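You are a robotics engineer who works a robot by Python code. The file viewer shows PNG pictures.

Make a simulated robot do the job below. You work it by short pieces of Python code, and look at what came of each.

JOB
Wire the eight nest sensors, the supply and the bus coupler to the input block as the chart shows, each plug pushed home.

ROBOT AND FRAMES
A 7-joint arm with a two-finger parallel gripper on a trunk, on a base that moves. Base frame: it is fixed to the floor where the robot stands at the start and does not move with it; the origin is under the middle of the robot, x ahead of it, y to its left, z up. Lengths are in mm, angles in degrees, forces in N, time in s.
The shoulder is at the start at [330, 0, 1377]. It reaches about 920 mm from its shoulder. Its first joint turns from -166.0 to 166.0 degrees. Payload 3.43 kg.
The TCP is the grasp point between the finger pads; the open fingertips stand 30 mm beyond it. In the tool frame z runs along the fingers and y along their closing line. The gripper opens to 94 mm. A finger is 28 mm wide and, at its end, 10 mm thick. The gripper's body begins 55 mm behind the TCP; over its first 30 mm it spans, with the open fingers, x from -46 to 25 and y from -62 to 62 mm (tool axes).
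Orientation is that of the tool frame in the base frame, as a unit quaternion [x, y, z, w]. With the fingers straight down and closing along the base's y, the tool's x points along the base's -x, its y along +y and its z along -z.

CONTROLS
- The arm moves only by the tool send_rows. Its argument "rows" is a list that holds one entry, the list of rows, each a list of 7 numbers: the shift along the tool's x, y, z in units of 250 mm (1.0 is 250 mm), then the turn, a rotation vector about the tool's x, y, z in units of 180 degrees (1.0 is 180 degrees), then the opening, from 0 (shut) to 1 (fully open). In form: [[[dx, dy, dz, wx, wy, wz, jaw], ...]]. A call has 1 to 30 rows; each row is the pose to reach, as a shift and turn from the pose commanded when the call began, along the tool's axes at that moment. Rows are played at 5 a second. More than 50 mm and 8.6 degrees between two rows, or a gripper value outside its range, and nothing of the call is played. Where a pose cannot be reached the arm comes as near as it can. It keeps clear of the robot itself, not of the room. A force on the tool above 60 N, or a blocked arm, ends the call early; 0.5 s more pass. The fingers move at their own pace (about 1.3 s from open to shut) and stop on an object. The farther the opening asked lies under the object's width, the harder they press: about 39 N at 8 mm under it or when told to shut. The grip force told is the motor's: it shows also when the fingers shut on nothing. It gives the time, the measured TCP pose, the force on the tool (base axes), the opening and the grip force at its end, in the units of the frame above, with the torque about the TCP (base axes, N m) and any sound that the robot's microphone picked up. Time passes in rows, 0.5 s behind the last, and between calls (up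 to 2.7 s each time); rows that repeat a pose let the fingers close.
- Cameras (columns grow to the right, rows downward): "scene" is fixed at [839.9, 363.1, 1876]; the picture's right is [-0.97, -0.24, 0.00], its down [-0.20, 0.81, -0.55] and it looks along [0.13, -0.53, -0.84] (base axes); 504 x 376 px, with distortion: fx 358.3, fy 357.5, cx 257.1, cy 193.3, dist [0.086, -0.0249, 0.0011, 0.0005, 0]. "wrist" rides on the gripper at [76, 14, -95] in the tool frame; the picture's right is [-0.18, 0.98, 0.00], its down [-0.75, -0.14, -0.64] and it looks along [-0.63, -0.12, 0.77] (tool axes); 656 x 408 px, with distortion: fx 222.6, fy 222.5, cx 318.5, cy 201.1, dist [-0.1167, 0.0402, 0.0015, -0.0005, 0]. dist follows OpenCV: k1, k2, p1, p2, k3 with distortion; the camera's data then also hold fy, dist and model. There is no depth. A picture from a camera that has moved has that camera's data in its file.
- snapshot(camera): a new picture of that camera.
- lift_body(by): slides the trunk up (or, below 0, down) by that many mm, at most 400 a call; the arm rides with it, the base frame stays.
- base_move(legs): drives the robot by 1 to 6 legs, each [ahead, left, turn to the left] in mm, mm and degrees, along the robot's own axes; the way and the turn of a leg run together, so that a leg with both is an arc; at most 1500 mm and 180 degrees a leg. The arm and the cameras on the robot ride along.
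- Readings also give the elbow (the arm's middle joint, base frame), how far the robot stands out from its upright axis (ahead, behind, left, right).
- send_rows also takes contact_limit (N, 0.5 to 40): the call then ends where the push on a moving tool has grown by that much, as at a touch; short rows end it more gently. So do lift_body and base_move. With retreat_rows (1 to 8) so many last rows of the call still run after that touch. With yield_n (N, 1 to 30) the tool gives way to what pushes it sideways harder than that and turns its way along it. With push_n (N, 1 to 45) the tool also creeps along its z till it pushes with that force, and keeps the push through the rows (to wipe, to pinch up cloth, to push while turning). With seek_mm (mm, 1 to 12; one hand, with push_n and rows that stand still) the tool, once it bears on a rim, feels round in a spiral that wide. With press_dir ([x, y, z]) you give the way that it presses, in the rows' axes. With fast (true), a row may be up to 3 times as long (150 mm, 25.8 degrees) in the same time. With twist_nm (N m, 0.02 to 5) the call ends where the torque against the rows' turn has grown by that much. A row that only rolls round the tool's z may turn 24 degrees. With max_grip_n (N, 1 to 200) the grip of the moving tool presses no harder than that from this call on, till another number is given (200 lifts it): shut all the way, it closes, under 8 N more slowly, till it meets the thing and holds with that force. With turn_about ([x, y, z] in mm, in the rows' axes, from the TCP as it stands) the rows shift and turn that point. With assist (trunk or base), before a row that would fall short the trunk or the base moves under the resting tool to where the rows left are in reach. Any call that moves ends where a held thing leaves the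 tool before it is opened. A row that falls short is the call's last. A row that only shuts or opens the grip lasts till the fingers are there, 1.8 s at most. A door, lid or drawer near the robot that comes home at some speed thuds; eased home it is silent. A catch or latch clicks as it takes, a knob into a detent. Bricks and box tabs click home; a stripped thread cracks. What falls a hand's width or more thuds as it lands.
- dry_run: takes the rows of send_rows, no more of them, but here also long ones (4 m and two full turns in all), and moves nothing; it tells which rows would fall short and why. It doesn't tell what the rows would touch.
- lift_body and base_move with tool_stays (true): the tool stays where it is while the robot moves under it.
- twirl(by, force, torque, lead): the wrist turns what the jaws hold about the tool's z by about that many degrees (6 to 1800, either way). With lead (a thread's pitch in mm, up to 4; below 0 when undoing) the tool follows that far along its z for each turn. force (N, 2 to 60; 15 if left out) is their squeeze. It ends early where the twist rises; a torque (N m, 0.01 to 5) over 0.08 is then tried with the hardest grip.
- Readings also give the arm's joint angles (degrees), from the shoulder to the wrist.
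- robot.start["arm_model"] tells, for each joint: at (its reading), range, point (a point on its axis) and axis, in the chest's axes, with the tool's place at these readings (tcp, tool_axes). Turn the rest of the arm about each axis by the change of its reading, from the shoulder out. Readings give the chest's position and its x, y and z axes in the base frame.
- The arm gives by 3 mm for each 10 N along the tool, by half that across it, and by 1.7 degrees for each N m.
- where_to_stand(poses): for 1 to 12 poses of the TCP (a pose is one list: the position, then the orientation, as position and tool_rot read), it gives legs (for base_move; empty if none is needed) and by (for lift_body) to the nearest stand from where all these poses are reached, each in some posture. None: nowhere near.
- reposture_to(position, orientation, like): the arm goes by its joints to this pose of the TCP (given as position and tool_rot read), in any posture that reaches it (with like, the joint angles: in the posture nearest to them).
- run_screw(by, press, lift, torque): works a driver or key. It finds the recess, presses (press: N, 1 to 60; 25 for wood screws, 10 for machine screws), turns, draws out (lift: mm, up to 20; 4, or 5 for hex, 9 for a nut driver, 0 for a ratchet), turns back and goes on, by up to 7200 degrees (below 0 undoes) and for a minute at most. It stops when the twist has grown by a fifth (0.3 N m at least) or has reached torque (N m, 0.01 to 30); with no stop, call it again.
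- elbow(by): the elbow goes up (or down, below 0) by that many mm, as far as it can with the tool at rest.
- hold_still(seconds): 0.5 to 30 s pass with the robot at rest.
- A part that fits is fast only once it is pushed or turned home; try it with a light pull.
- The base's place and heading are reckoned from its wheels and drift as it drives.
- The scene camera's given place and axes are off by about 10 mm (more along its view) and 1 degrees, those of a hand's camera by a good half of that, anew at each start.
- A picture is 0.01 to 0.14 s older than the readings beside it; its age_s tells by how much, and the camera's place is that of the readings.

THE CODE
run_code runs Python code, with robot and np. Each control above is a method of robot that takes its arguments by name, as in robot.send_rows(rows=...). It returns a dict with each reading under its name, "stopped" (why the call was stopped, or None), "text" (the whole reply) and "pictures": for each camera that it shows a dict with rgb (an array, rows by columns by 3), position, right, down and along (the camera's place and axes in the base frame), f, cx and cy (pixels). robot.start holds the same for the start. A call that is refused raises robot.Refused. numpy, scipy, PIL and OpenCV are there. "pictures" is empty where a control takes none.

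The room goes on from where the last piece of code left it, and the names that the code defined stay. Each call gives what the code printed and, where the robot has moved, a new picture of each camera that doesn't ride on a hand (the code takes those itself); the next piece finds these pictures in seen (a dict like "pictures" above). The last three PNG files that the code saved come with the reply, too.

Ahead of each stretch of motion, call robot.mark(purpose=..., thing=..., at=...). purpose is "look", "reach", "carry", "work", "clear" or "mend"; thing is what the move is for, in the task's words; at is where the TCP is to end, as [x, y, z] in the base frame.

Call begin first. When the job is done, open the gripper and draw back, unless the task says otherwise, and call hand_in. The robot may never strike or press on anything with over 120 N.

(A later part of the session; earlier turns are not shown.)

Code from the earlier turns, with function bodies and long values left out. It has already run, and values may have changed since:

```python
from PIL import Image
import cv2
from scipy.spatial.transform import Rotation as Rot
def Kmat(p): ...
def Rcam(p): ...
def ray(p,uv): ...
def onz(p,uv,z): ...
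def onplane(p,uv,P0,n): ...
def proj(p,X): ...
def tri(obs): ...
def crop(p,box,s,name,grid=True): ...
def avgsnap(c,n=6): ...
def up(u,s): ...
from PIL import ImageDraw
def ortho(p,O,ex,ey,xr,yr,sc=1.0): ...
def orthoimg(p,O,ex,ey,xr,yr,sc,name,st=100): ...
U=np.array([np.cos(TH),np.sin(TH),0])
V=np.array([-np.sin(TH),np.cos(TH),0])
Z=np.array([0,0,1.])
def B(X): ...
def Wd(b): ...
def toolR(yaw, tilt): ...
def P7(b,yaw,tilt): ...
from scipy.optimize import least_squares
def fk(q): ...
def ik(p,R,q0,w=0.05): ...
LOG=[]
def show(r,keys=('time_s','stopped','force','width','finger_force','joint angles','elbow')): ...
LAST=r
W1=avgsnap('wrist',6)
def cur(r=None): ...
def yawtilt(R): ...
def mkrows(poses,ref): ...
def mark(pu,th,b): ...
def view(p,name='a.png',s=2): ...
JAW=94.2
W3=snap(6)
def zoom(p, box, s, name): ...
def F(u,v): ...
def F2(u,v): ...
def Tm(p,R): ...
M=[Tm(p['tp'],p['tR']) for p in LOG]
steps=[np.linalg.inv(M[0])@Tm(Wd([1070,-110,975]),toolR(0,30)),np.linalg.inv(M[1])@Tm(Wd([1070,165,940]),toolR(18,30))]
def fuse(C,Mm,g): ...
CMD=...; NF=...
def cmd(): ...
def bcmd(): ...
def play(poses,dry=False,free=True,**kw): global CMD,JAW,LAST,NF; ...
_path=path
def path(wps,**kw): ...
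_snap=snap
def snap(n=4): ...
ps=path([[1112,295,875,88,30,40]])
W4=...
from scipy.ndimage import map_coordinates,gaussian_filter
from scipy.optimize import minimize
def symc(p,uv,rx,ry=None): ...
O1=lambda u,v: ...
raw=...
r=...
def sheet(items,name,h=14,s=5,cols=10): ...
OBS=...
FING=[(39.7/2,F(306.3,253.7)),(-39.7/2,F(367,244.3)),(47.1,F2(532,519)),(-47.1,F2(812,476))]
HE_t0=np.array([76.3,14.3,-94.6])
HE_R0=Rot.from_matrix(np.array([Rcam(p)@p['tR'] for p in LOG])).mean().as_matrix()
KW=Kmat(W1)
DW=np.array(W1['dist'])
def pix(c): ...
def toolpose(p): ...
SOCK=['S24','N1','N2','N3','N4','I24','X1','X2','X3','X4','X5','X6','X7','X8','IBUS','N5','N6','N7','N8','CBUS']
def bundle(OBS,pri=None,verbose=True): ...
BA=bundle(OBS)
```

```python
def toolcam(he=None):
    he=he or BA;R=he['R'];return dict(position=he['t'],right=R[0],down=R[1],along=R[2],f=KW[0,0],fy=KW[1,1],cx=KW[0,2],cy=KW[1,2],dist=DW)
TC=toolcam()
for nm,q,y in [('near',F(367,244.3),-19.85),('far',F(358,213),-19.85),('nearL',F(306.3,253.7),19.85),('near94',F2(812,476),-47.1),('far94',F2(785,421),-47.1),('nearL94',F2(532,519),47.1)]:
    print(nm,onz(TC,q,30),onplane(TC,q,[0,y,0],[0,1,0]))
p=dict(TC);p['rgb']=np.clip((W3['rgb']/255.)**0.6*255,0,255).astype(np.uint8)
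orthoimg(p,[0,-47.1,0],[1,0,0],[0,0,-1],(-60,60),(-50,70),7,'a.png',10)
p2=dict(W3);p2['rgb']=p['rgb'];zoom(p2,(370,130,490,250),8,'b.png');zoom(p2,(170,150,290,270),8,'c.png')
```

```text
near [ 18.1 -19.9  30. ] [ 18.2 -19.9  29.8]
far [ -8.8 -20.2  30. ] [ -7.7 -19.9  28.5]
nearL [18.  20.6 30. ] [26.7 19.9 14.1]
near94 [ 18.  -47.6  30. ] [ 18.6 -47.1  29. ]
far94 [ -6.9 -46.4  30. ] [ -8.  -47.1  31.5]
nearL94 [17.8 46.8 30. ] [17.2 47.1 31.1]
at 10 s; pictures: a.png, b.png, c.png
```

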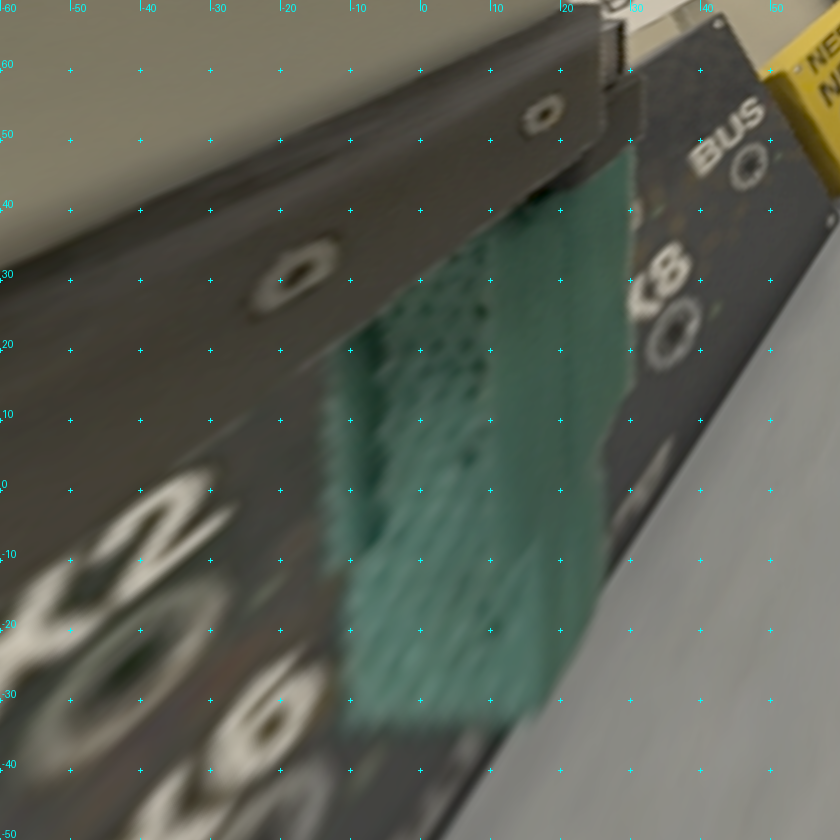

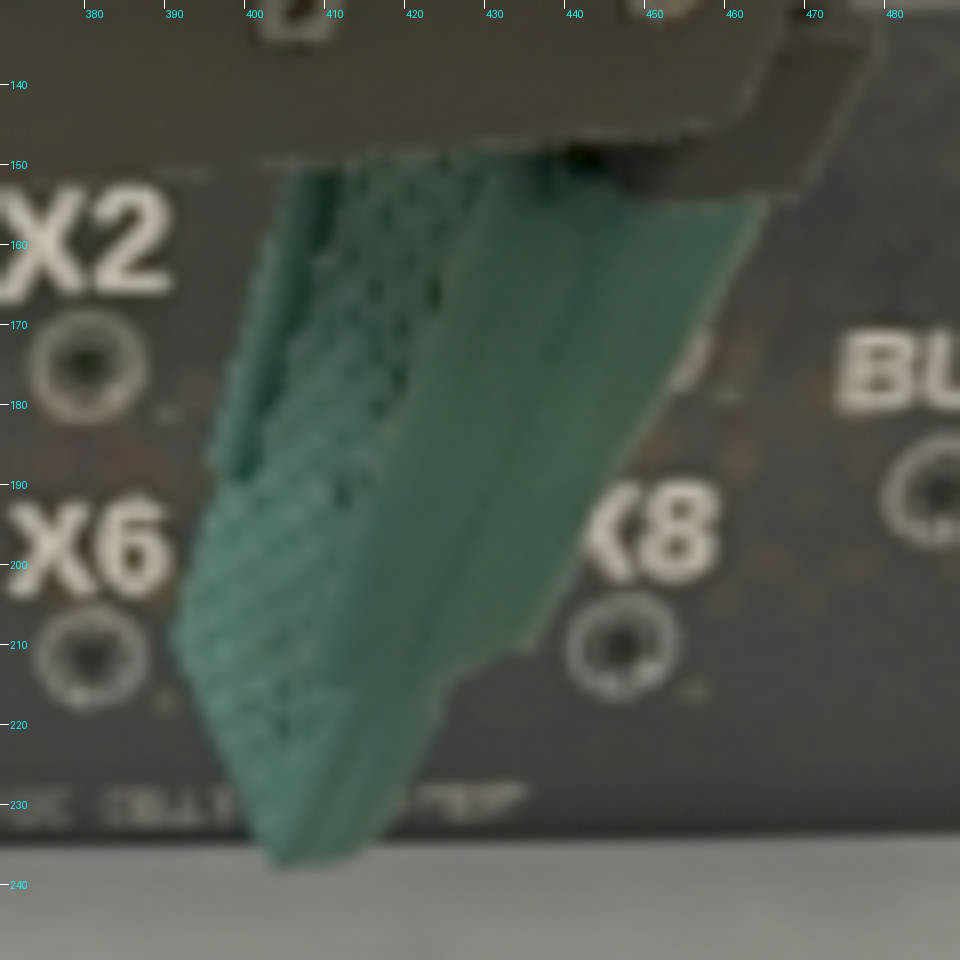

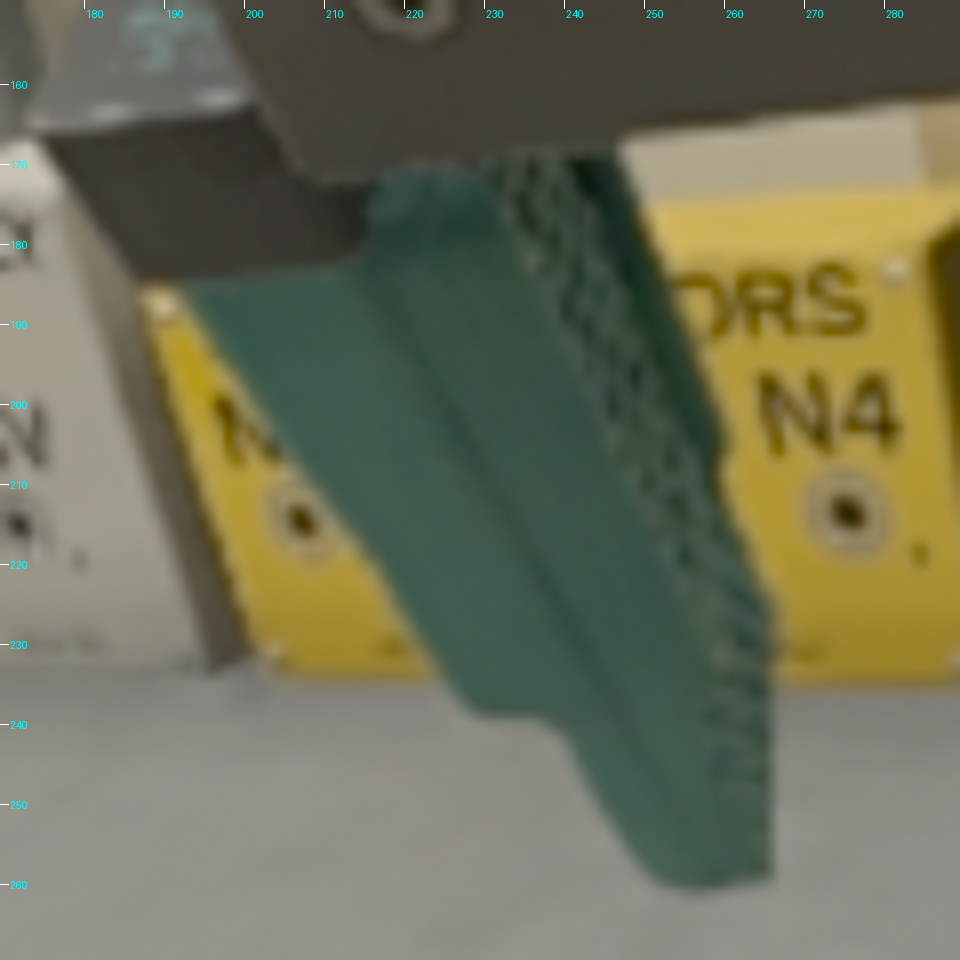

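```python
FING3=[([14,19.85,30],F(306.3,253.7)),([14,-19.85,30],F(367,244.3)),([14,47.1,30],F(265.7,259.5)),([14,-47.1,30],F(403.7,237.7)),([-14,-47.1,30],F(391,209)),([-14,-19.85,30],F(358,213)),([-14,47.1,30],F(266,226))]
def bundle(OBS,verbose=True,fsig=1.0):
    ims=sorted({o[0] for o in OBS});names=sorted({o[1] for o in OBS})
    TP=[toolpose(LOG[i]) for i in ims]
    X0=[]
    for k in names:
        o=[(LOG[i],c) for i,kk,c,s in OBS if kk==k]
        X0.append(BA['X'][k] if k in BA['X'] else B(onplane(o[-1][0],o[-1][1],Wd([1290,0,0]),U)))
    ii=np.array([ims.index(o[0]) for o in OBS]);kk=np.array([names.index(o[1]) for o in OBS]);uv=np.array([o[2] for o in OBS]);sg=np.array([o[3] for o in OBS])
    def unpack(x): return x[:3],x[3:6],x[6:14],x[14:14+6*len(ims)].reshape(-1,6),x[14+6*len(ims):].reshape(-1,3)
    def f(x):
        dt,dr,g,dp,X=unpack(x)
        t=HE_t0+dt;R=Rot.from_rotvec(np.radians(dr)).as_matrix()@HE_R0
        Rt=Rot.from_rotvec(np.radians(dp[:,3:])).as_matrix()@np.array([a[1] for a in TP]);tt=np.array([a[0] for a in TP])+dp[:,:3]
        Xt=np.einsum('nji,nj->ni',Rt[ii],Wd(X)[kk]-tt[ii])
        e=[((pix((Xt-t)@R.T)-uv)/sg[:,None]).ravel(),dt/6,dr/0.7,(dp[:,:3]/0.9).ravel(),(dp[:,3:]/0.15).ravel()]
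        Pf=np.array([a for a,_ in FING3],float);Pf[:,0]+=g[0];Pf[:,2]+=g[6];Pf[:,1]+=np.sign(Pf[:,1])*g[7]
        e.append(((pix((Pf-t)@R.T)-np.array([q for _,q in FING3]))/0.8).ravel());e.append([g[0]/fsig,g[6]/0.7,g[7]/0.7])
        for n,k in enumerate(names):
            if k in SOCK or k[0]=='s': e.append([(X[n,0]-g[1]-g[2]*X[n,1]/1000)/0.6])
            if k in('S24','CBUS','X5','X6','X7','X8') or k[0]=='N': e.append([(X[n,2]-g[3])/0.4])
            if k in('X1','X2','X3','X4'): e.append([(X[n,2]-g[4])/0.4])
            if k[0] in 'tr': e.append([(X[n,2]-g[5])/0.7])
        return np.concatenate([np.ravel(a) for a in e])
    x0=np.r_[BA['t']-HE_t0,np.zeros(3),0,1284,0,840,900,800,0,0,np.zeros(6*len(ims)),np.ravel(X0)]
    s=least_squares(f,x0,loss='soft_l1',f_scale=2);dt,dr,g,dp,X=unpack(s.x)
    sd=np.sqrt(np.diag(np.linalg.pinv(s.jac.T@s.jac)))
    if verbose:
        print('cost',s.cost,'dt',dt,'dr',np.round(dr,2).tolist(),'g',g,'sd',np.round(sd[:12],2).tolist());print(np.round(dp,2).tolist())
        res=s.fun[:2*len(OBS)].reshape(-1,2);print('rms',np.sqrt((res**2).mean()),[(OBS[n][:2],res[n]) for n in np.where(np.abs(res).max(1)>2.5)[0]])
        for k,x in zip(names,X): print(k,x,end='; ')
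        print()
    return dict(t=HE_t0+dt,R=Rot.from_rotvec(np.radians(dr)).as_matrix()@HE_R0,g=g,X=dict(zip(names,X)),dp=dict(zip(ims,dp)))
bundle(OBS,fsig=10);BA=bundle(OBS,fsig=0.5)
def cal(p,i=None):
    t,R=toolpose(p)
    if i is not None:
        dp=BA['dp'][i];t=t+dp[:3];R=Rot.from_rotvec(np.radians(dp[3:])).as_matrix()@R
    Rc=BA['R']@R.T;q=dict(p);q.update(position=t+R@BA['t'],right=Rc[0],down=Rc[1],along=Rc[2],tp=t,tR=R);return q
zp=BA['g'][5]
orthoimg(cal(W3,2),[0,0,zp],-V,U,(-345,-220),(1015,1125),8,'a.png',10)
orthoimg(cal(W4,3),[0,0,zp],-V,U,(-345,-220),(1015,1125),8,'b.png',10)
```

```text
cost 9.770628648571924 dt [10.5 -0.1 -9.1] dr [-0.04, 0.01, 0.5] g [   0.3 1283.3   -2.6  844.7  904.7  806.5    0.1    1. ] sd [1.71, 0.53, 1.61, 0.2, 0.18, 0.13, 2.19, 2.11, 4.78, 2.16, 2.09, 2.37]
[[-0.23, -0.04, -0.05, -0.04, -0.03, 0.03], [0.23, 0.2, -0.23, -0.0, 0.01, 0.09], [-0.29, -0.16, -0.23, -0.07, 0.02, -0.03], [0.29, 0.01, 0.53, 0.01, 0.1, -0.06]]
rms 0.24609866325035376 []
CBUS [1284.2 -335.3  844.8]; I24 [1282.6  239.2  874.7]; IBUS [1283.4  -30.1  874.9]; N1 [1282.2  454.7  844.8]; N2 [1282.2  407.1  844.8]; N3 [1282.3  359.5  844.7]; N4 [1282.4  311.9  844.7]; N5 [1283.5 -103.1  844.7]; N6 [1283.6 -151.1  844.7]; N7 [1283.7 -199.1  844.7]; S24 [1281.9  543.   844.8]; X1 [1282.7  182.4  904.6]; X2 [1282.9  130.7  904.7]; X3 [1283.1   78.7  904.7]; X5 [1282.8  182.3  844.8]; X6 [1283.   130.4  844.8]; X7 [1283.1   78.4  844.8]; X8 [1283.2   26.9  844.8]; rL1 [1100.3  279.3  806.8]; rL2 [1038.5  239.   806.3]; sIbl [1282.5  262.8  807.6]; sIbr [1283.4  -52.9  807.4]; sItl [1282.6  262.8  959.1]; sItr [1283.3  -52.6  958.4]; tL1 [1097.2  323.3  806.4]; tL1r [1156.9 -386.3  806.5]; tL2 [1038.1  282.8  806.3]; 
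cost 9.782635172975187 dt [10.3 -0.1 -9.3] dr [-0.05, 0.0, 0.5] g [   0.  1283.4   -2.8  845.   904.9  806.8    0.1    1. ] sd [0.8, 0.52, 1.09, 0.2, 0.16, 0.12, 0.49, 1.98, 4.45, 1.46, 1.33, 1.43]
[[-0.24, -0.04, -0.04, -0.04, -0.03, 0.03], [0.26, 0.21, -0.24, -0.0, 0.01, 0.09], [-0.31, -0.14, -0.23, -0.07, 0.02, -0.03], [0.29, -0.03, 0.52, 0.01, 0.1, -0.06]]
rms 0.24675025778161477 []
CBUS [1284.4 -335.3  845. ]; I24 [1282.7  239.3  875. ]; IBUS [1283.5  -30.   875.1]; N1 [1282.1  454.8  845. ]; N2 [1282.2  407.2  845. ]; N3 [1282.3  359.7  845. ]; N4 [1282.4  312.   844.9]; N5 [1283.6 -103.   844.9]; N6 [1283.7 -151.   844.9]; N7 [1283.9 -199.1  844.9]; S24 [1281.8  543.   845. ]; X1 [1282.8  182.5  904.9]; X2 [1283.   130.8  904.9]; X3 [1283.2   78.8  905. ]; X5 [1282.8  182.4  845. ]; X6 [1283.1  130.5  845. ]; X7 [1283.2   78.5  845. ]; X8 [1283.3   27.   845. ]; rL1 [1100.3  279.4  807.1]; rL2 [1038.6  239.1  806.6]; sIbl [1282.6  263.   807.9]; sIbr [1283.5  -52.8  807.6]; sItl [1282.6  262.9  959.4]; sItr [1283.5  -52.5  958.7]; tL1 [1097.2  323.4  806.7]; tL1r [1157.  -386.2  806.8]; tL2 [1038.1  282.9  806.6];
at 10 s; pictures: a.png, b.png
```

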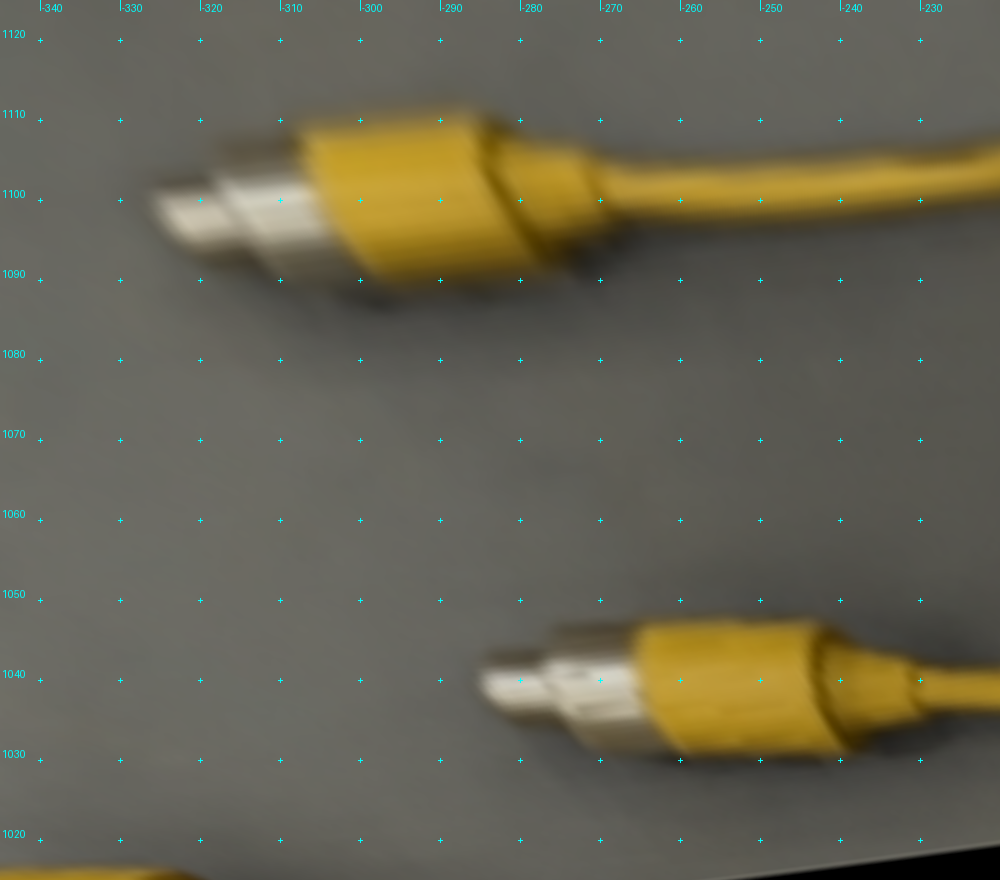

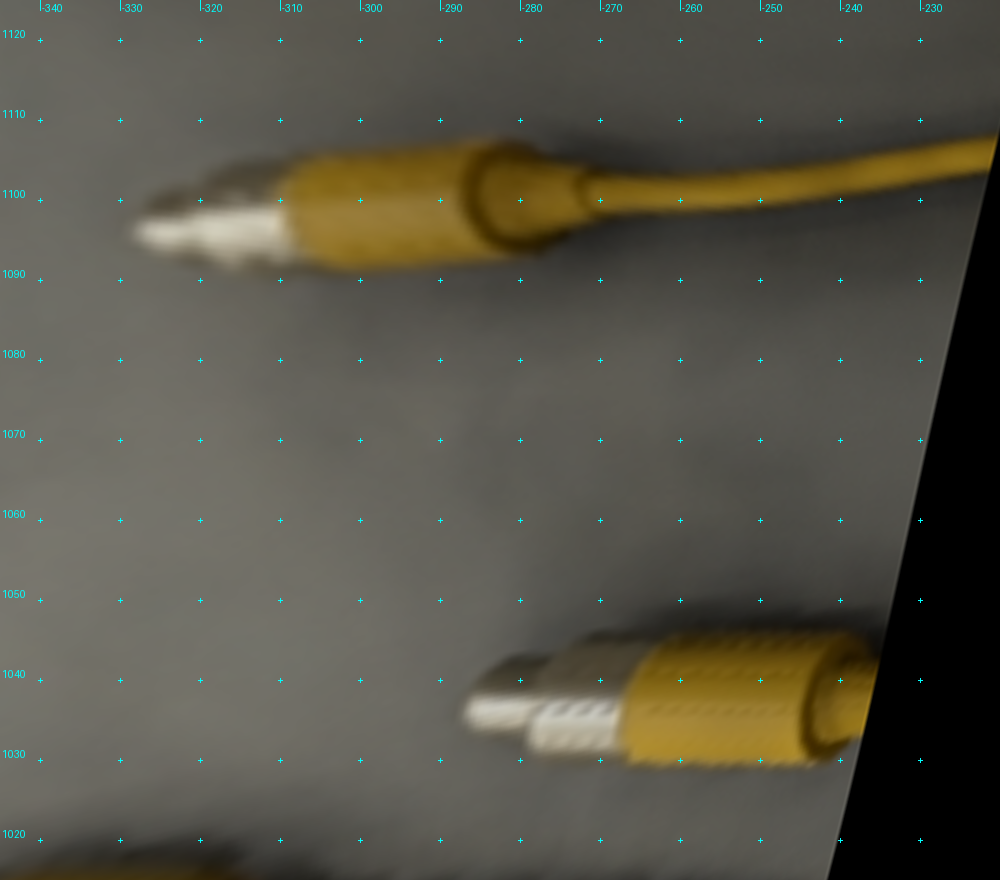

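```python
ZT=800.;ZP=807.
PARTS=[(0,12,3.6,3.6,0),(12,23,6.4,6.4,0),(23,44,7,7,1),(44,54,5,3.5,1),(54,62,2.4,2.4,1)]
def cpix(p,X): return pix((np.atleast_2d(X)-p['position'])@Rcam(p).T)
def plugcircles(tip,d,s,r,n=28):
    a=np.cross(d,[0.3,0.5,0.81]);a/=np.linalg.norm(a);b=np.cross(d,a);t=np.linspace(0,2*np.pi,n,endpoint=False)
    return tip-d*s+r*(np.cos(t)[:,None]*a+np.sin(t)[:,None]*b)
def hulls(p,tip,d):
    Rc=Rcam(p);H=[]
    for s0,s1,r0,r1,c in PARTS:
        q=pix((np.vstack([plugcircles(tip,d,s0,r0),plugcircles(tip,d,s1,r1)])-p['position'])@Rc.T)
        H.append((cv2.convexHull(q.astype(np.float32))[:,0],c))
    sc=(tip-p['position'])@d
    order=sorted(range(len(PARTS)),key=lambda i:-abs((PARTS[i][0]+PARTS[i][1])/2-sc))
    return [H[i] for i in order]
def rendmask(p,tip,d,box,S=4):
    x0,y0,x1,y1=box;m=np.zeros(((y1-y0)*S,(x1-x0)*S),np.uint8)
    for h,c in hulls(p,tip,d):
        cv2.fillConvexPoly(m,np.round((((h-[x0,y0])+.5)*S-.5)*16).astype(np.int32),255*c,cv2.LINE_AA,4)
    return cv2.GaussianBlur(cv2.resize(m,(x1-x0,y1-y0),interpolation=cv2.INTER_AREA).astype(np.float32)/255,(0,0),0.9)
def colmap(rgb,col):
    f=rgb.astype(np.float32);R,G,Bl=f[...,0],f[...,1],f[...,2];mx=f.max(2)+8
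    if col=='y': return np.clip(((np.minimum(R,G*1.35)-Bl)/mx-0.15)/0.6,0,1)
    if col=='r': return np.clip(((R-G)/mx-0.08)/0.55,0,1)
    if col=='g': return np.clip(((G-R)/mx-0.03)/0.45,0,1)
def dirv(yaw,pitch=0):
    y,q=np.radians(yaw),np.radians(pitch);return np.cos(q)*(np.cos(y)*U+np.sin(y)*V)+np.sin(q)*Z
def overlay(p,items,name,S=7,pad=25,extra=None,save=True,gamma=0.75):
    Hs=[h for tip,d in items for h in hulls(p,tip,d)];al=np.vstack([h for h,c in Hs]+([e for e in extra] if extra else []))
    x0,y0=np.maximum(np.floor(al.min(0)-pad),0).astype(int);x1,y1=np.minimum(np.ceil(al.max(0)+pad),[656,408]).astype(int)
    im=cv2.resize(((p['rgb'][y0:y1,x0:x1]/255.)**gamma*255).astype(np.uint8),None,fx=S,fy=S,interpolation=cv2.INTER_CUBIC)
    cv=lambda h:np.round((((h-[x0,y0])+.5)*S-.5)*16).astype(np.int32)
    for h,c in Hs: cv2.polylines(im,[cv(h)],True,(0,0,255) if c else (255,0,255),1,cv2.LINE_AA,4)
    for h in extra or []: cv2.polylines(im,[cv(h)],True,(0,255,255),1,cv2.LINE_AA,4)
    im=Image.fromarray(im[::-1,::-1])
    if save: im.save(name)
    return im
def fitplug(p,u,v,yaw,col='y',z=ZP,pitch=0,search=8,free3d=False):
    # (u,v): middle of the coloured body
    cm=colmap(p['rgb'],col)
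    def geo(x):
        d=dirv(x[2],x[4] if free3d else pitch);return Wd([x[0],x[1],x[3] if free3d else z])+33.5*d,d
    x=np.array([u,v,yaw]+([z,pitch] if free3d else []),float)
    def setup(x,pad):
        al=np.vstack([h for h,c in hulls(p,*geo(x))]);x0,y0=np.maximum(np.floor(al.min(0)-pad),0).astype(int);x1,y1=np.minimum(np.ceil(al.max(0)+pad),[656,408]).astype(int);return (x0,y0,x1,y1)
    if search:
        box=setup(x,int(search*2.5)+6);I=cm[box[1]:box[3],box[0]:box[2]];best=None
        for du in np.arange(-search,search+1,2.):
            for dv in np.arange(-search,search+1,2.):
                xx=x.copy();xx[:2]+=[du,dv];m=rendmask(p,*geo(xx),box,1);e=((m-I)**2).sum()
                if best is None or e<best[0]: best=(e,xx)
        x=best[1]
    for it in range(2):
        box=setup(x,8);I=cm[box[1]:box[3],box[0]:box[2]]
        m=rendmask(p,*geo(x),box);w=cv2.dilate((m>.3).astype(np.uint8),np.ones((9,9),np.uint8)).astype(np.float32)
        f=lambda x:((rendmask(p,*geo(x),box)-I)**2*w).sum()
        st=[1,1,3,1,3][:len(x)]
        s=minimize(f,x,method='Nelder-Mead',options=dict(initial_simplex=np.vstack([x,x+np.diag(st)]),xatol=.03,fatol=.01));x=s.x
    print('plug',x,'res',round(s.fun/w.sum(),4));return x,geo(x)
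C4=cal(W4,3)
x,g=fitplug(C4,1100,290,94);overlay(C4,[g],'a.png')
x3,g3=fitplug(cal(W3,2),1100,290,94);overlay(cal(W3,2),[g3],'b.png')
x2,g2=fitplug(C4,1038,250,90);fitplug(cal(W3,2),1038,250,90);overlay(C4,[g2],'c.png')
```

```text
plug [1099.4  289.5   93.5] res 0.0307
plug [1099.3  288.8   93.9] res 0.0252
plug [1038.2  250.6   89.8] res 0.0143
plug [1038.5  249.5   90.6] res 0.0296
at 10 s; pictures: a.png, b.png, c.png
```

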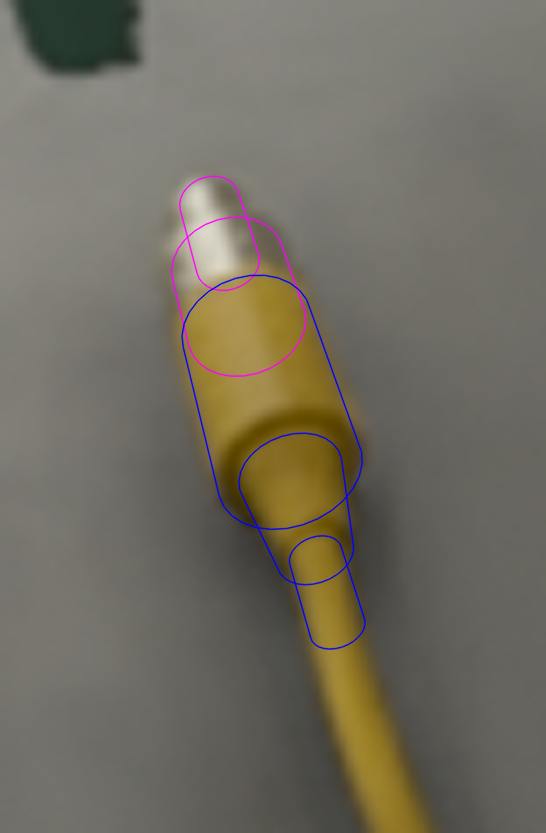

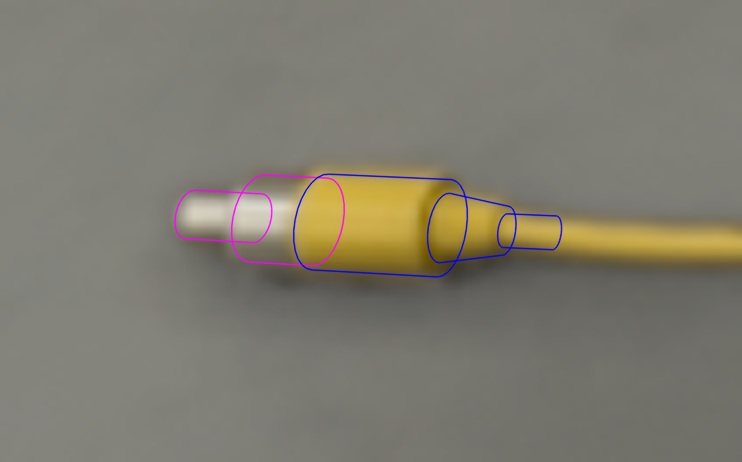

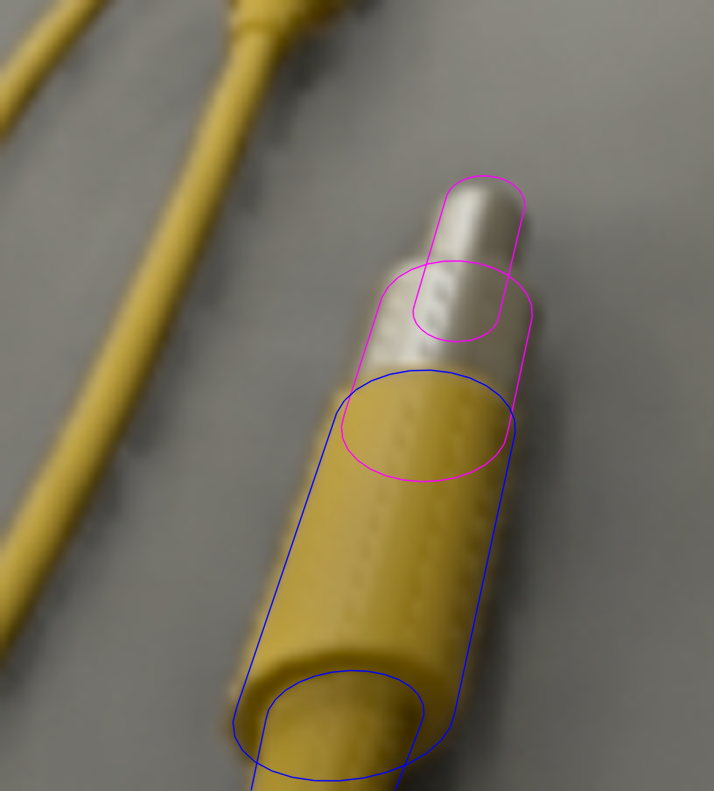

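```python
PARTS=[(0.5,12,3.6,3.6,0),(12,23,6.5,6.5,0),(23,44,7.3,7.3,1),(44,54,5,3.5,1),(54,62,2.4,2.4,1)]
def campose(p,t,R):
    Rc=BA['R']@R.T;q=dict(p);q.update(position=t+R@BA['t'],right=Rc[0],down=Rc[1],along=Rc[2],T=Tm(t,R));return q
def look(n=4):
    global CMD,NF
    p=_snap(n);R2=Rcam(p).T@HE_R0;t2=p['position']-R2@HE_t0
    NF=min(NF+1,8);CMD=fuse(CMD,Tm(t2,R2),1/NF);p['cp'],p['cR']=cmd();p['cam2']=(t2,R2)
    return campose(p,*cmd())
TILT=22.;SG=29.5
def pickpose(x,tilt=TILT,sg=SG,clear=1.2,dz=0):
    d=dirv(x[2]);G=Wd([x[0],x[1],ZT+clear+14*np.sin(np.radians(tilt))+dz])+(33.5-sg)*d
    return np.r_[B(G-30*toolR(x[2],tilt)[:,2]),x[2],tilt]
print(B(cmd()[0]),B(C4['tp']))
CMD=Tm(C4['tp'],C4['tR'])
pk=pickpose(x);print(pk)
mark('reach','first yellow lead, left plug',pk)
play(path([np.r_[pk+[0,0,14,0,0],30],np.r_[pk+[0,0,4,0,0],30]],step=20))
P=look();x,g=fitplug(P,*x,search=0);overlay(P,[g],'b.png',pad=60,S=5);view(P)
```

```text
[1112.2  295.1  875.1] [1112.8  295.   875.5]
[1099.9  282.3  834.3   93.5   22. ]
 meas-cmd [ 0.2  1.7 -0.6] [0.36, -0.28, 0.36]
bench [1100.1  284.   837.7] {'time_s': 11.5, 'stopped': None, 'force': [0.7, -0.6, 0.1], 'width': 29.8, 'finger_force': 0.1, 'joint angles': [57.9, 42.6, -117.2, 107.7, 48.4, -66.4, -31.9], 'elbow': [802.8, -373.8, 1089.5]}
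   ["joints allow a turn about the tool's z of: [240.0, -180.0]"]
plug [1099.2  289.    93.3] res 0.0346
at 11 s; pictures: scene, b.png, a.png
```

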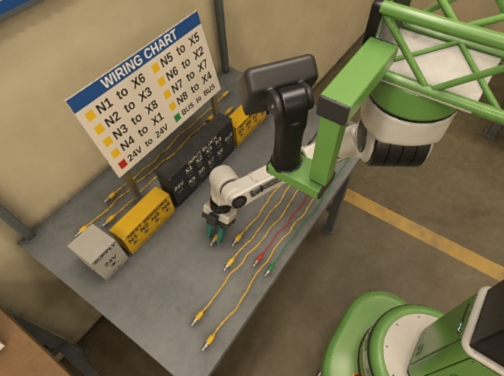

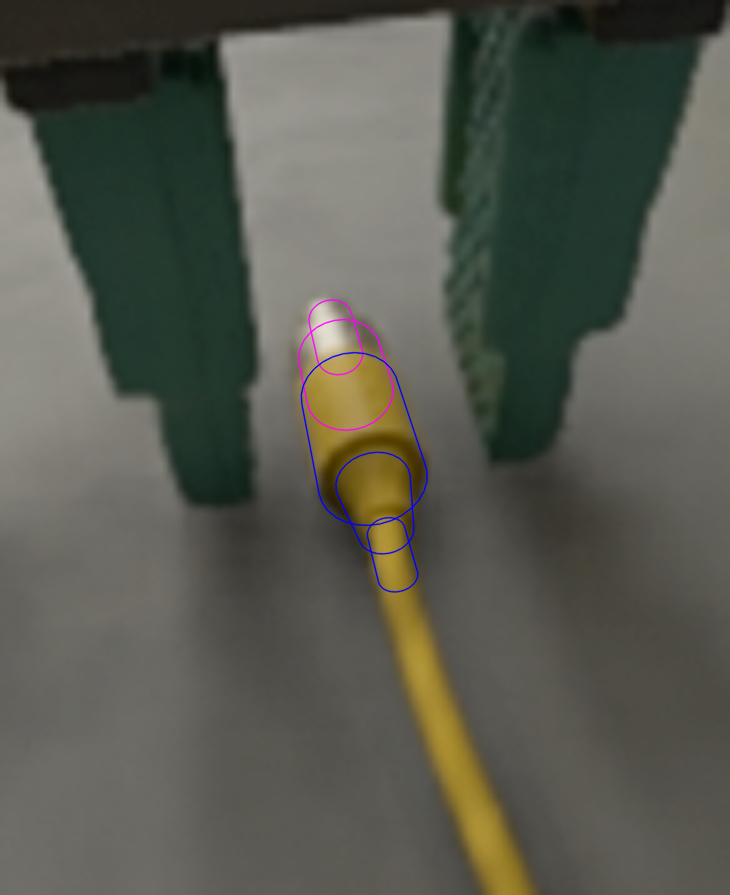

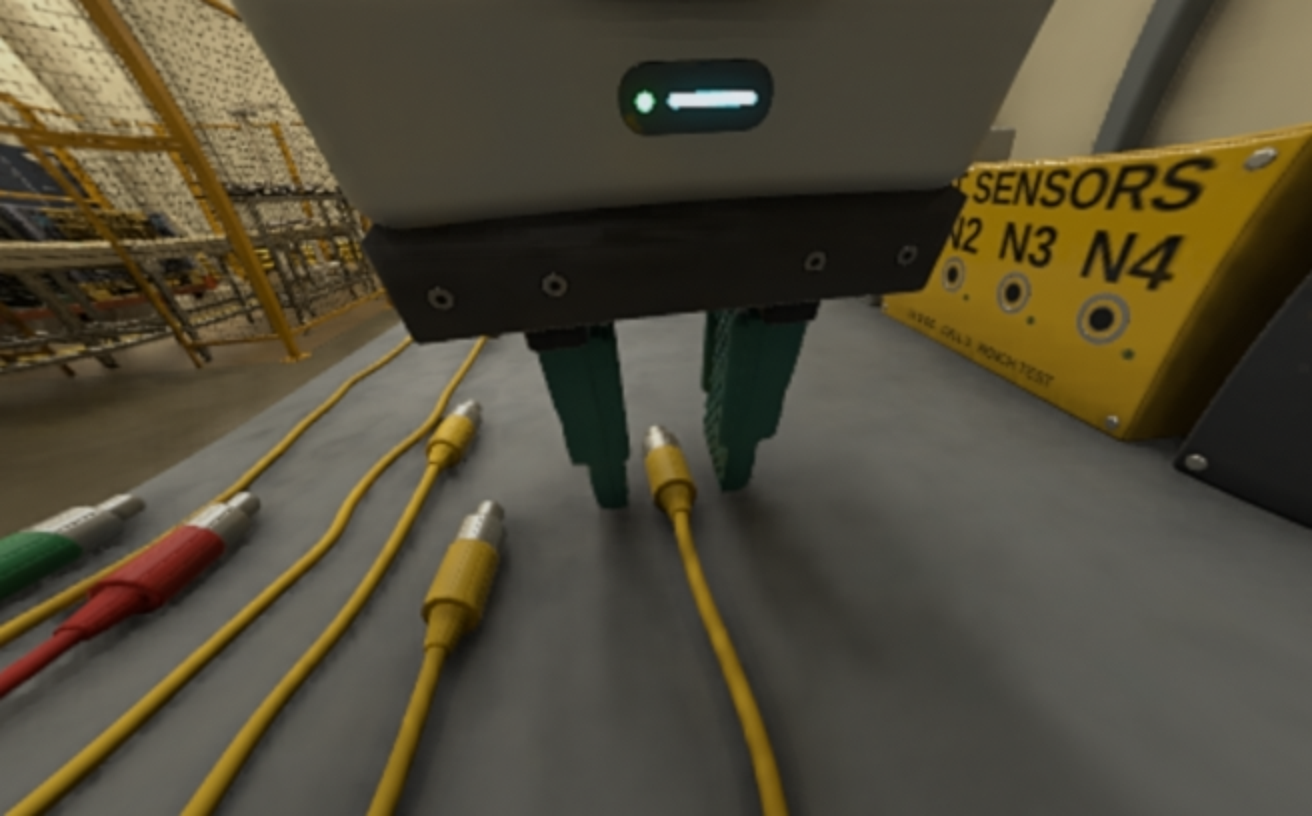

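```python
def pose(b): return (Wd(b[:3]),toolR(b[3],b[4]),b[5])
pk=pickpose(x)
r=play([pose(np.r_[pk,30]),pose(np.r_[pk,0])],contact_limit=8)
P=look();x,g=fitplug(P,*x,search=0);overlay(P,[g],'b.png',pad=40,S=7)
def intool(P,g): Ti=np.linalg.inv(P['T']);return Ti[:3,:3]@g[0]+Ti[:3,3],Ti[:3,:3]@g[1]
print(intool(P,g));PG=P
```

```text
meas-cmd [-0.4  0.9  0.5] [0.17, 0.21, 0.02]
bench [1099.2  282.7  834.8] {'time_s': 12.6, 'stopped': None, 'force': [-0.7, 0.7, -0.4], 'width': 13.7, 'finger_force': 38.8, 'joint angles': [57.9, 42.4, -117.2, 107.2, 48.4, -66.5, -31.6], 'elbow': [807.8, -375.1, 1090.4]}
   ["joints allow a turn about the tool's z of: [240.0, -180.0]"]
plug [1100.4  287.6   88.5] res 0.0411
(array([-25.8,  -3.9,  40. ]), array([-0.9, -0.1,  0.4]))
at 13 s; pictures: scene, b.png
```

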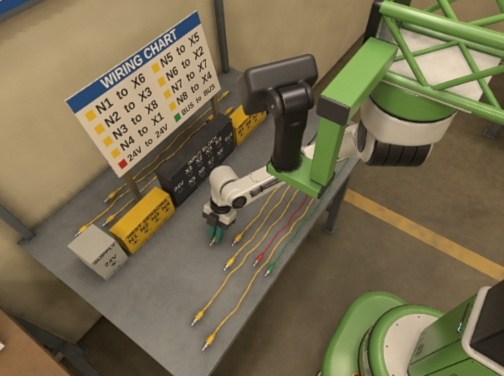

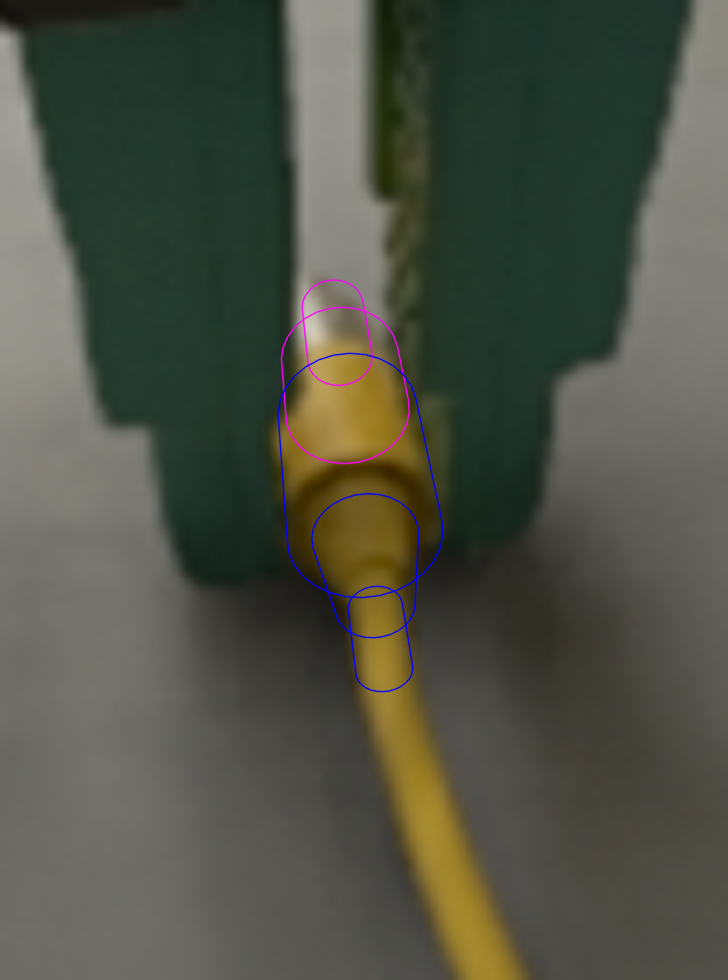

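```python
VC=104.6
SV=dict(S24=(440,845),N1=(352,845),N2=(304,845),N3=(256,845),N4=(208,845),I24=(135,875),X1=(78,905),X2=(26,905),X3=(-26,905),X4=(-78,905),X5=(78,845),X6=(26,845),X7=(-26,845),X8=(-78,845),IBUS=(-135,875),N5=(-208,845),N6=(-256,845),N7=(-304,845),N8=(-352,845),CBUS=(-440,845))
FU0,FSL=1283.4,-0.0028;FYAW=0.16
def sock(k): v=VC+SV[k][0];return np.array([FU0+FSL*v,v,SV[k][1]])
def nominal(tilt=TILT,sg=SG,clear=1.2):
    t=np.radians(tilt);d=np.array([-np.cos(t),0,np.sin(t)]);upv=np.array([-np.sin(t),0,-np.cos(t)])
    return np.array([0,0,30.])+sg*d+(7-clear-14*np.sin(t))*upv,d
def inspose(k,off,hold,dv=0,dz=0):
    tip,d=hold;tilt=np.degrees(np.arctan2(d[2],-d[0]));R=toolR(FYAW,tilt)
    return np.r_[B(Wd(sock(k)+[0,dv,dz])-off*dirv(FYAW)-R@tip),FYAW,tilt]
def held(P,hold): return P['T'][:3,:3]@hold[0]+P['T'][:3,3],P['T'][:3,:3]@hold[1]
def ring(P,k,r):
    t=np.linspace(0,2*np.pi,40);return cpix(P,Wd(sock(k))+r*(np.cos(t)[:,None]*V+np.sin(t)[:,None]*Z))
HOLD=nominal()
overlay(PG,[held(PG,HOLD)],'c.png',pad=25,S=10)
pre=inspose('X5',14,HOLD);print(pre)
mark('carry','first yellow lead to X5',pre)
c=bcmd()
play(path([np.r_[c[:3]+[3,-3,25],c[3]-5,22,0],[1160,215,880,25,22,0],np.r_[pre+[-20,0,1,0,0],0],np.r_[pre,0]],step=30))
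P=look();view(P);overlay(P,[held(P,HOLD)],'b.png',pad=25,S=5,extra=[ring(P,k,r) for k in('X5','X6') for r in(4,10)])
```

```text
[1228.2  182.4  872.3    0.2   22. ]
 meas-cmd [-0.6 -0.7  0.4] [0.17, 0.08, 0.07]
bench [1227.6  181.8  872.7] {'time_s': 16.0, 'stopped': None, 'force': [0.7, -0.5, -1.1], 'width': 13.7, 'finger_force': 39.2, 'joint angles': [54.4, 24.0, -90.0, 98.4, 10.3, -80.7, 40.0], 'elbow': [802.5, -285.4, 1041.3]}
   ["joints allow a turn about the tool's z of: [150.0, -280.0]"]
at 17 s; pictures: scene, c.png, a.png, b.png
```

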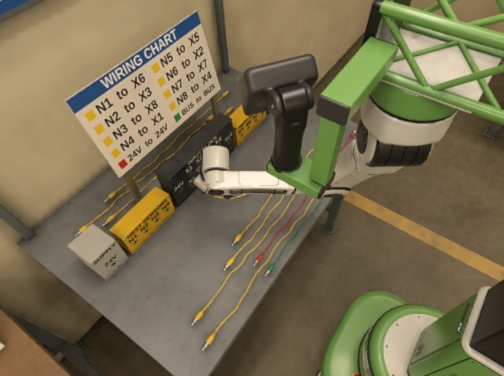

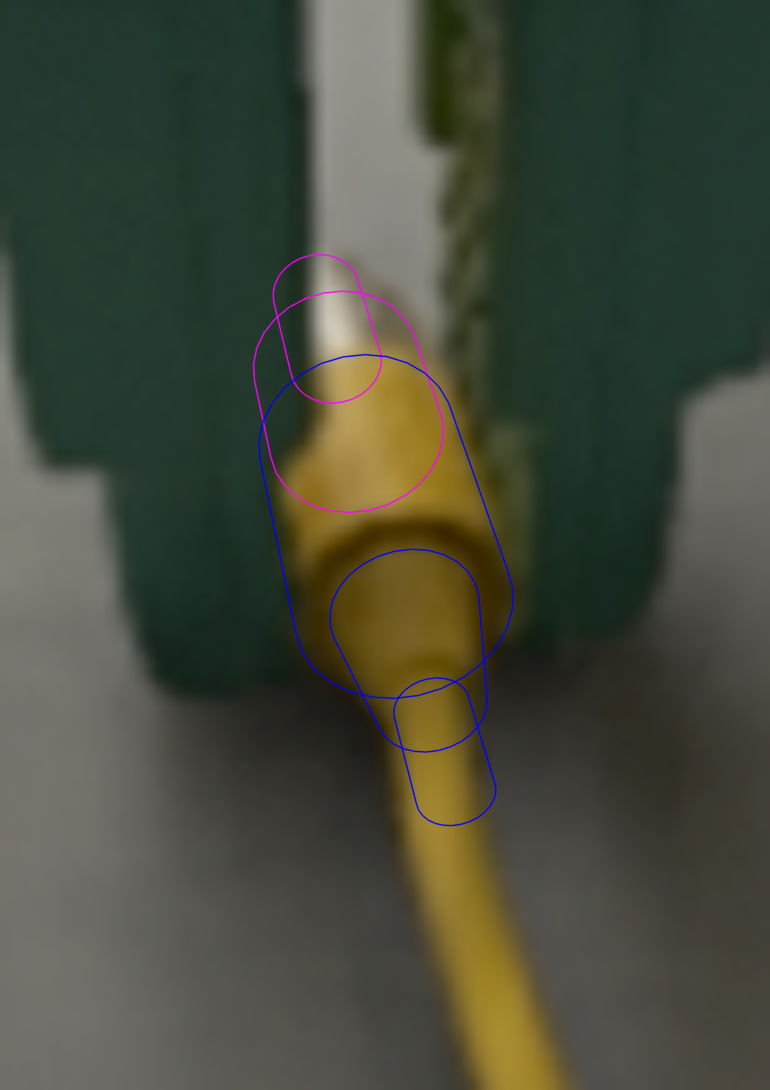

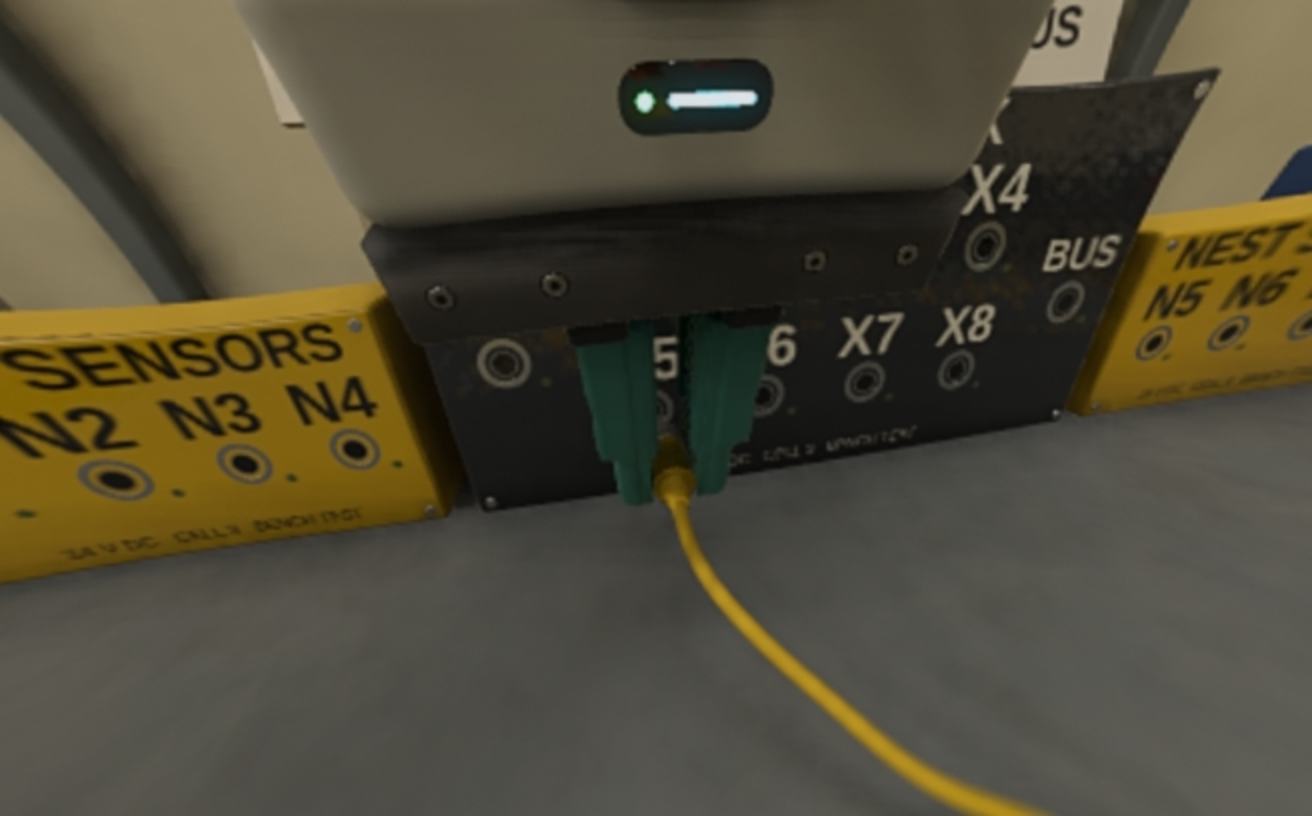

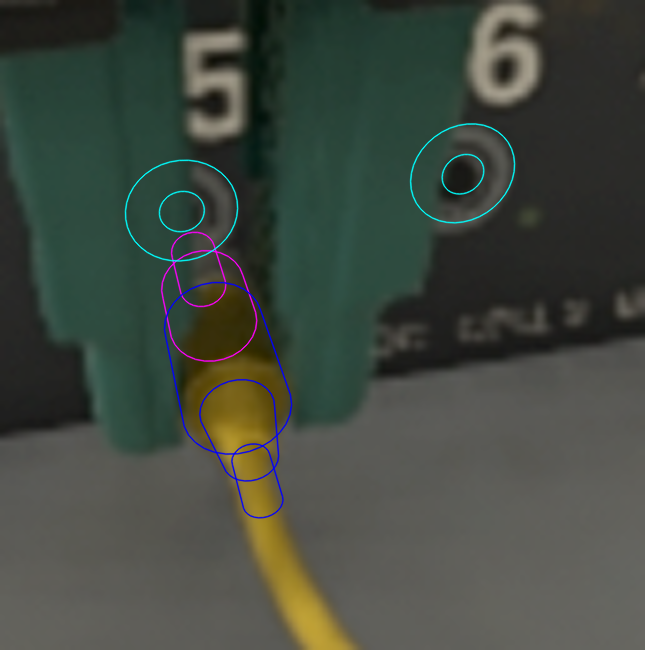

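```python
PLUGGED=set()
def facepatch(P,k,h=20,sc=3): return ortho(P,Wd(sock(k)),-V,Z,(-h,h+1e-6),(-h-1e-6,h),sc)
def gripmask(w):
    # rough outline of gripper body and fingers in the wrist picture
    m=np.zeros((408,656),np.uint8)
    cv2.fillPoly(m,[np.array([F2(*q) for q in [(215,0),(352,235),(408,352),(940,305),(975,195),(1062,0)]]).round().astype(np.int32)],1)
    tc=toolcam()
    for s in(1,-1):
        for pts in ([[x,s*(w/2+y),z] for x in(-14,14) for y,z in[(0,31),(10,31),(0,-55),(10,-55)]],[[x,s*(w/2+y),z] for x in(-14,14) for y,z in[(0,14),(16,14),(0,-55),(24,-55)]]):
            cv2.fillConvexPoly(m,cv2.convexHull(cpix(tc,np.array(pts,float)).round().astype(np.int32)),1)
    return m
def findsock(P,k,gm):
    sc=3;h=18;xs=np.arange(-h,h+1e-6,1/sc);ys=np.arange(h,-h-1e-6,-1/sc);XX,YY=np.meshgrid(xs,ys)
    c=(Wd(sock(k))-P['position'])@Rcam(P).T
    if c[2]<30 or np.hypot(c[0],c[1])/c[2]>1.75 or np.linalg.norm(c)>340: return None
    q=cpix(P,(Wd(sock(k))-XX[...,None]*V+YY[...,None]*Z).reshape(-1,3)).astype(np.float32).reshape(*XX.shape,2)
    I=cv2.remap(P['rgb'].astype(np.float32),q[...,0],q[...,1],cv2.INTER_CUBIC)
    vis=(cv2.remap(gm,q[...,0],q[...,1],cv2.INTER_NEAREST,borderMode=cv2.BORDER_CONSTANT,borderValue=1)==0)
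    if vis[np.hypot(XX,YY)<11].mean()<0.97: return None
    def f(c):
        r=np.hypot(XX-c[0],YY-c[1]);m=(r<11.5)&vis;rb=r[m]*1.5;i0=rb.astype(int);fr=rb-i0;A=np.zeros((m.sum(),20));n=np.arange(len(rb));A[n,i0]=1-fr;A[n,i0+1]=fr
        Y=I[m];co=np.linalg.solve(A.T@A+1e-6*np.eye(20),A.T@Y);return ((A@co-Y)**2).sum()/((Y-Y.mean(0))**2).sum()
    g=[(f([a,b]),a,b) for a in(-3,-1.5,0,1.5,3) for b in(-3,-1.5,0,1.5,3)];_,a,b=min(g)
    s=minimize(f,[a,b],method='Nelder-Mead',options=dict(initial_simplex=[[a,b],[a+.6,b],[a,b+.6]],xatol=.03,fatol=1e-4))
    return s.x,s.fun,cpix(P,Wd(sock(k))-s.x[0]*V+s.x[1]*Z)[0]
def localize(P,verbose=True,ps=1.0,rs=0.2):
    gm=gripmask(P['w']);ob=[]
    for k in SOCK:
        if k in PLUGGED: continue
        o=findsock(P,k,gm)
        if o is not None and o[1]<0.4: ob.append((k,)+o)
    P['socks']=ob;LOG[[i for i,q in enumerate(LOG) if q['rgb'] is P['rgb']][0]]['socks']=ob
    if verbose: print(' '.join(f'{k}({-d[0]:.1f},{d[1]:.1f}|{e:.2f})' for k,d,e,_ in ob))
    if not ob: return P,np.zeros(6)
    X=Wd(np.array([sock(o[0]) for o in ob]));uv=np.array([o[3] for o in ob])
    def mk(x): return campose(P,P['T'][:3,3]+Wd(x[:3]),Rot.from_rotvec(np.radians(Wd(x[3:]))).as_matrix()@P['T'][:3,:3])
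    s=least_squares(lambda x:np.r_[((cpix(mk(x),X)-uv)/0.35).ravel(),x[:3]/ps,x[3:]/rs],np.zeros(6),loss='soft_l1',f_scale=1.5)
    if verbose: print(' pose fix',np.round(s.x,2).tolist(),'rms px',round(np.sqrt(np.mean(s.fun[:2*len(ob)]**2))*.35,2))
    return mk(s.x),s.x
Q,dx=localize(P)
def handcrop(P,S=10,gamma=0.6,hold=None):
    x0,y0,x1,y1=295,135,350,215
    im=cv2.resize(((P['rgb'][y0:y1,x0:x1]/255.)**gamma*255).astype(np.uint8),None,fx=S,fy=S,interpolation=cv2.INTER_CUBIC)
    if hold is not None:
        tc=toolcam();cv=lambda h:np.round((((h-[x0,y0])+.5)*S-.5)*16).astype(np.int32)
        for s,r in[(0.5,3.6),(12,6.5),(23,7.3),(44,7.3),(54,3.5)]:
            for q in cv(cpix(tc,plugcircles(hold[0],hold[1],s,r,20))): cv2.circle(im,tuple(int(a) for a in q),16,(0,60,255),-1,cv2.LINE_AA,4)
    return im[::-1,::-1]
Image.fromarray(np.hstack([handcrop(PG,hold=HOLD),handcrop(P,hold=HOLD)])).save('a.png')
Image.fromarray(np.hstack([cv2.resize(facepatch(Q,k,15,6),None,fx=2,fy=2) for k in('I24','N4','X7')])).save('b.png')
```

```text
N2(0.1,-0.8|0.03) N3(0.4,-0.9|0.02) N4(0.7,-0.9|0.02) X4(1.3,-1.0|0.10) X7(1.4,-0.9|0.05) X8(1.4,-0.9|0.10) IBUS(1.2,-1.0|0.06)
 pose fix [-0.45, -1.12, 1.14, 0.03, -0.0, 0.07] rms px 0.06
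at 17 s; pictures: a.png, b.png
```

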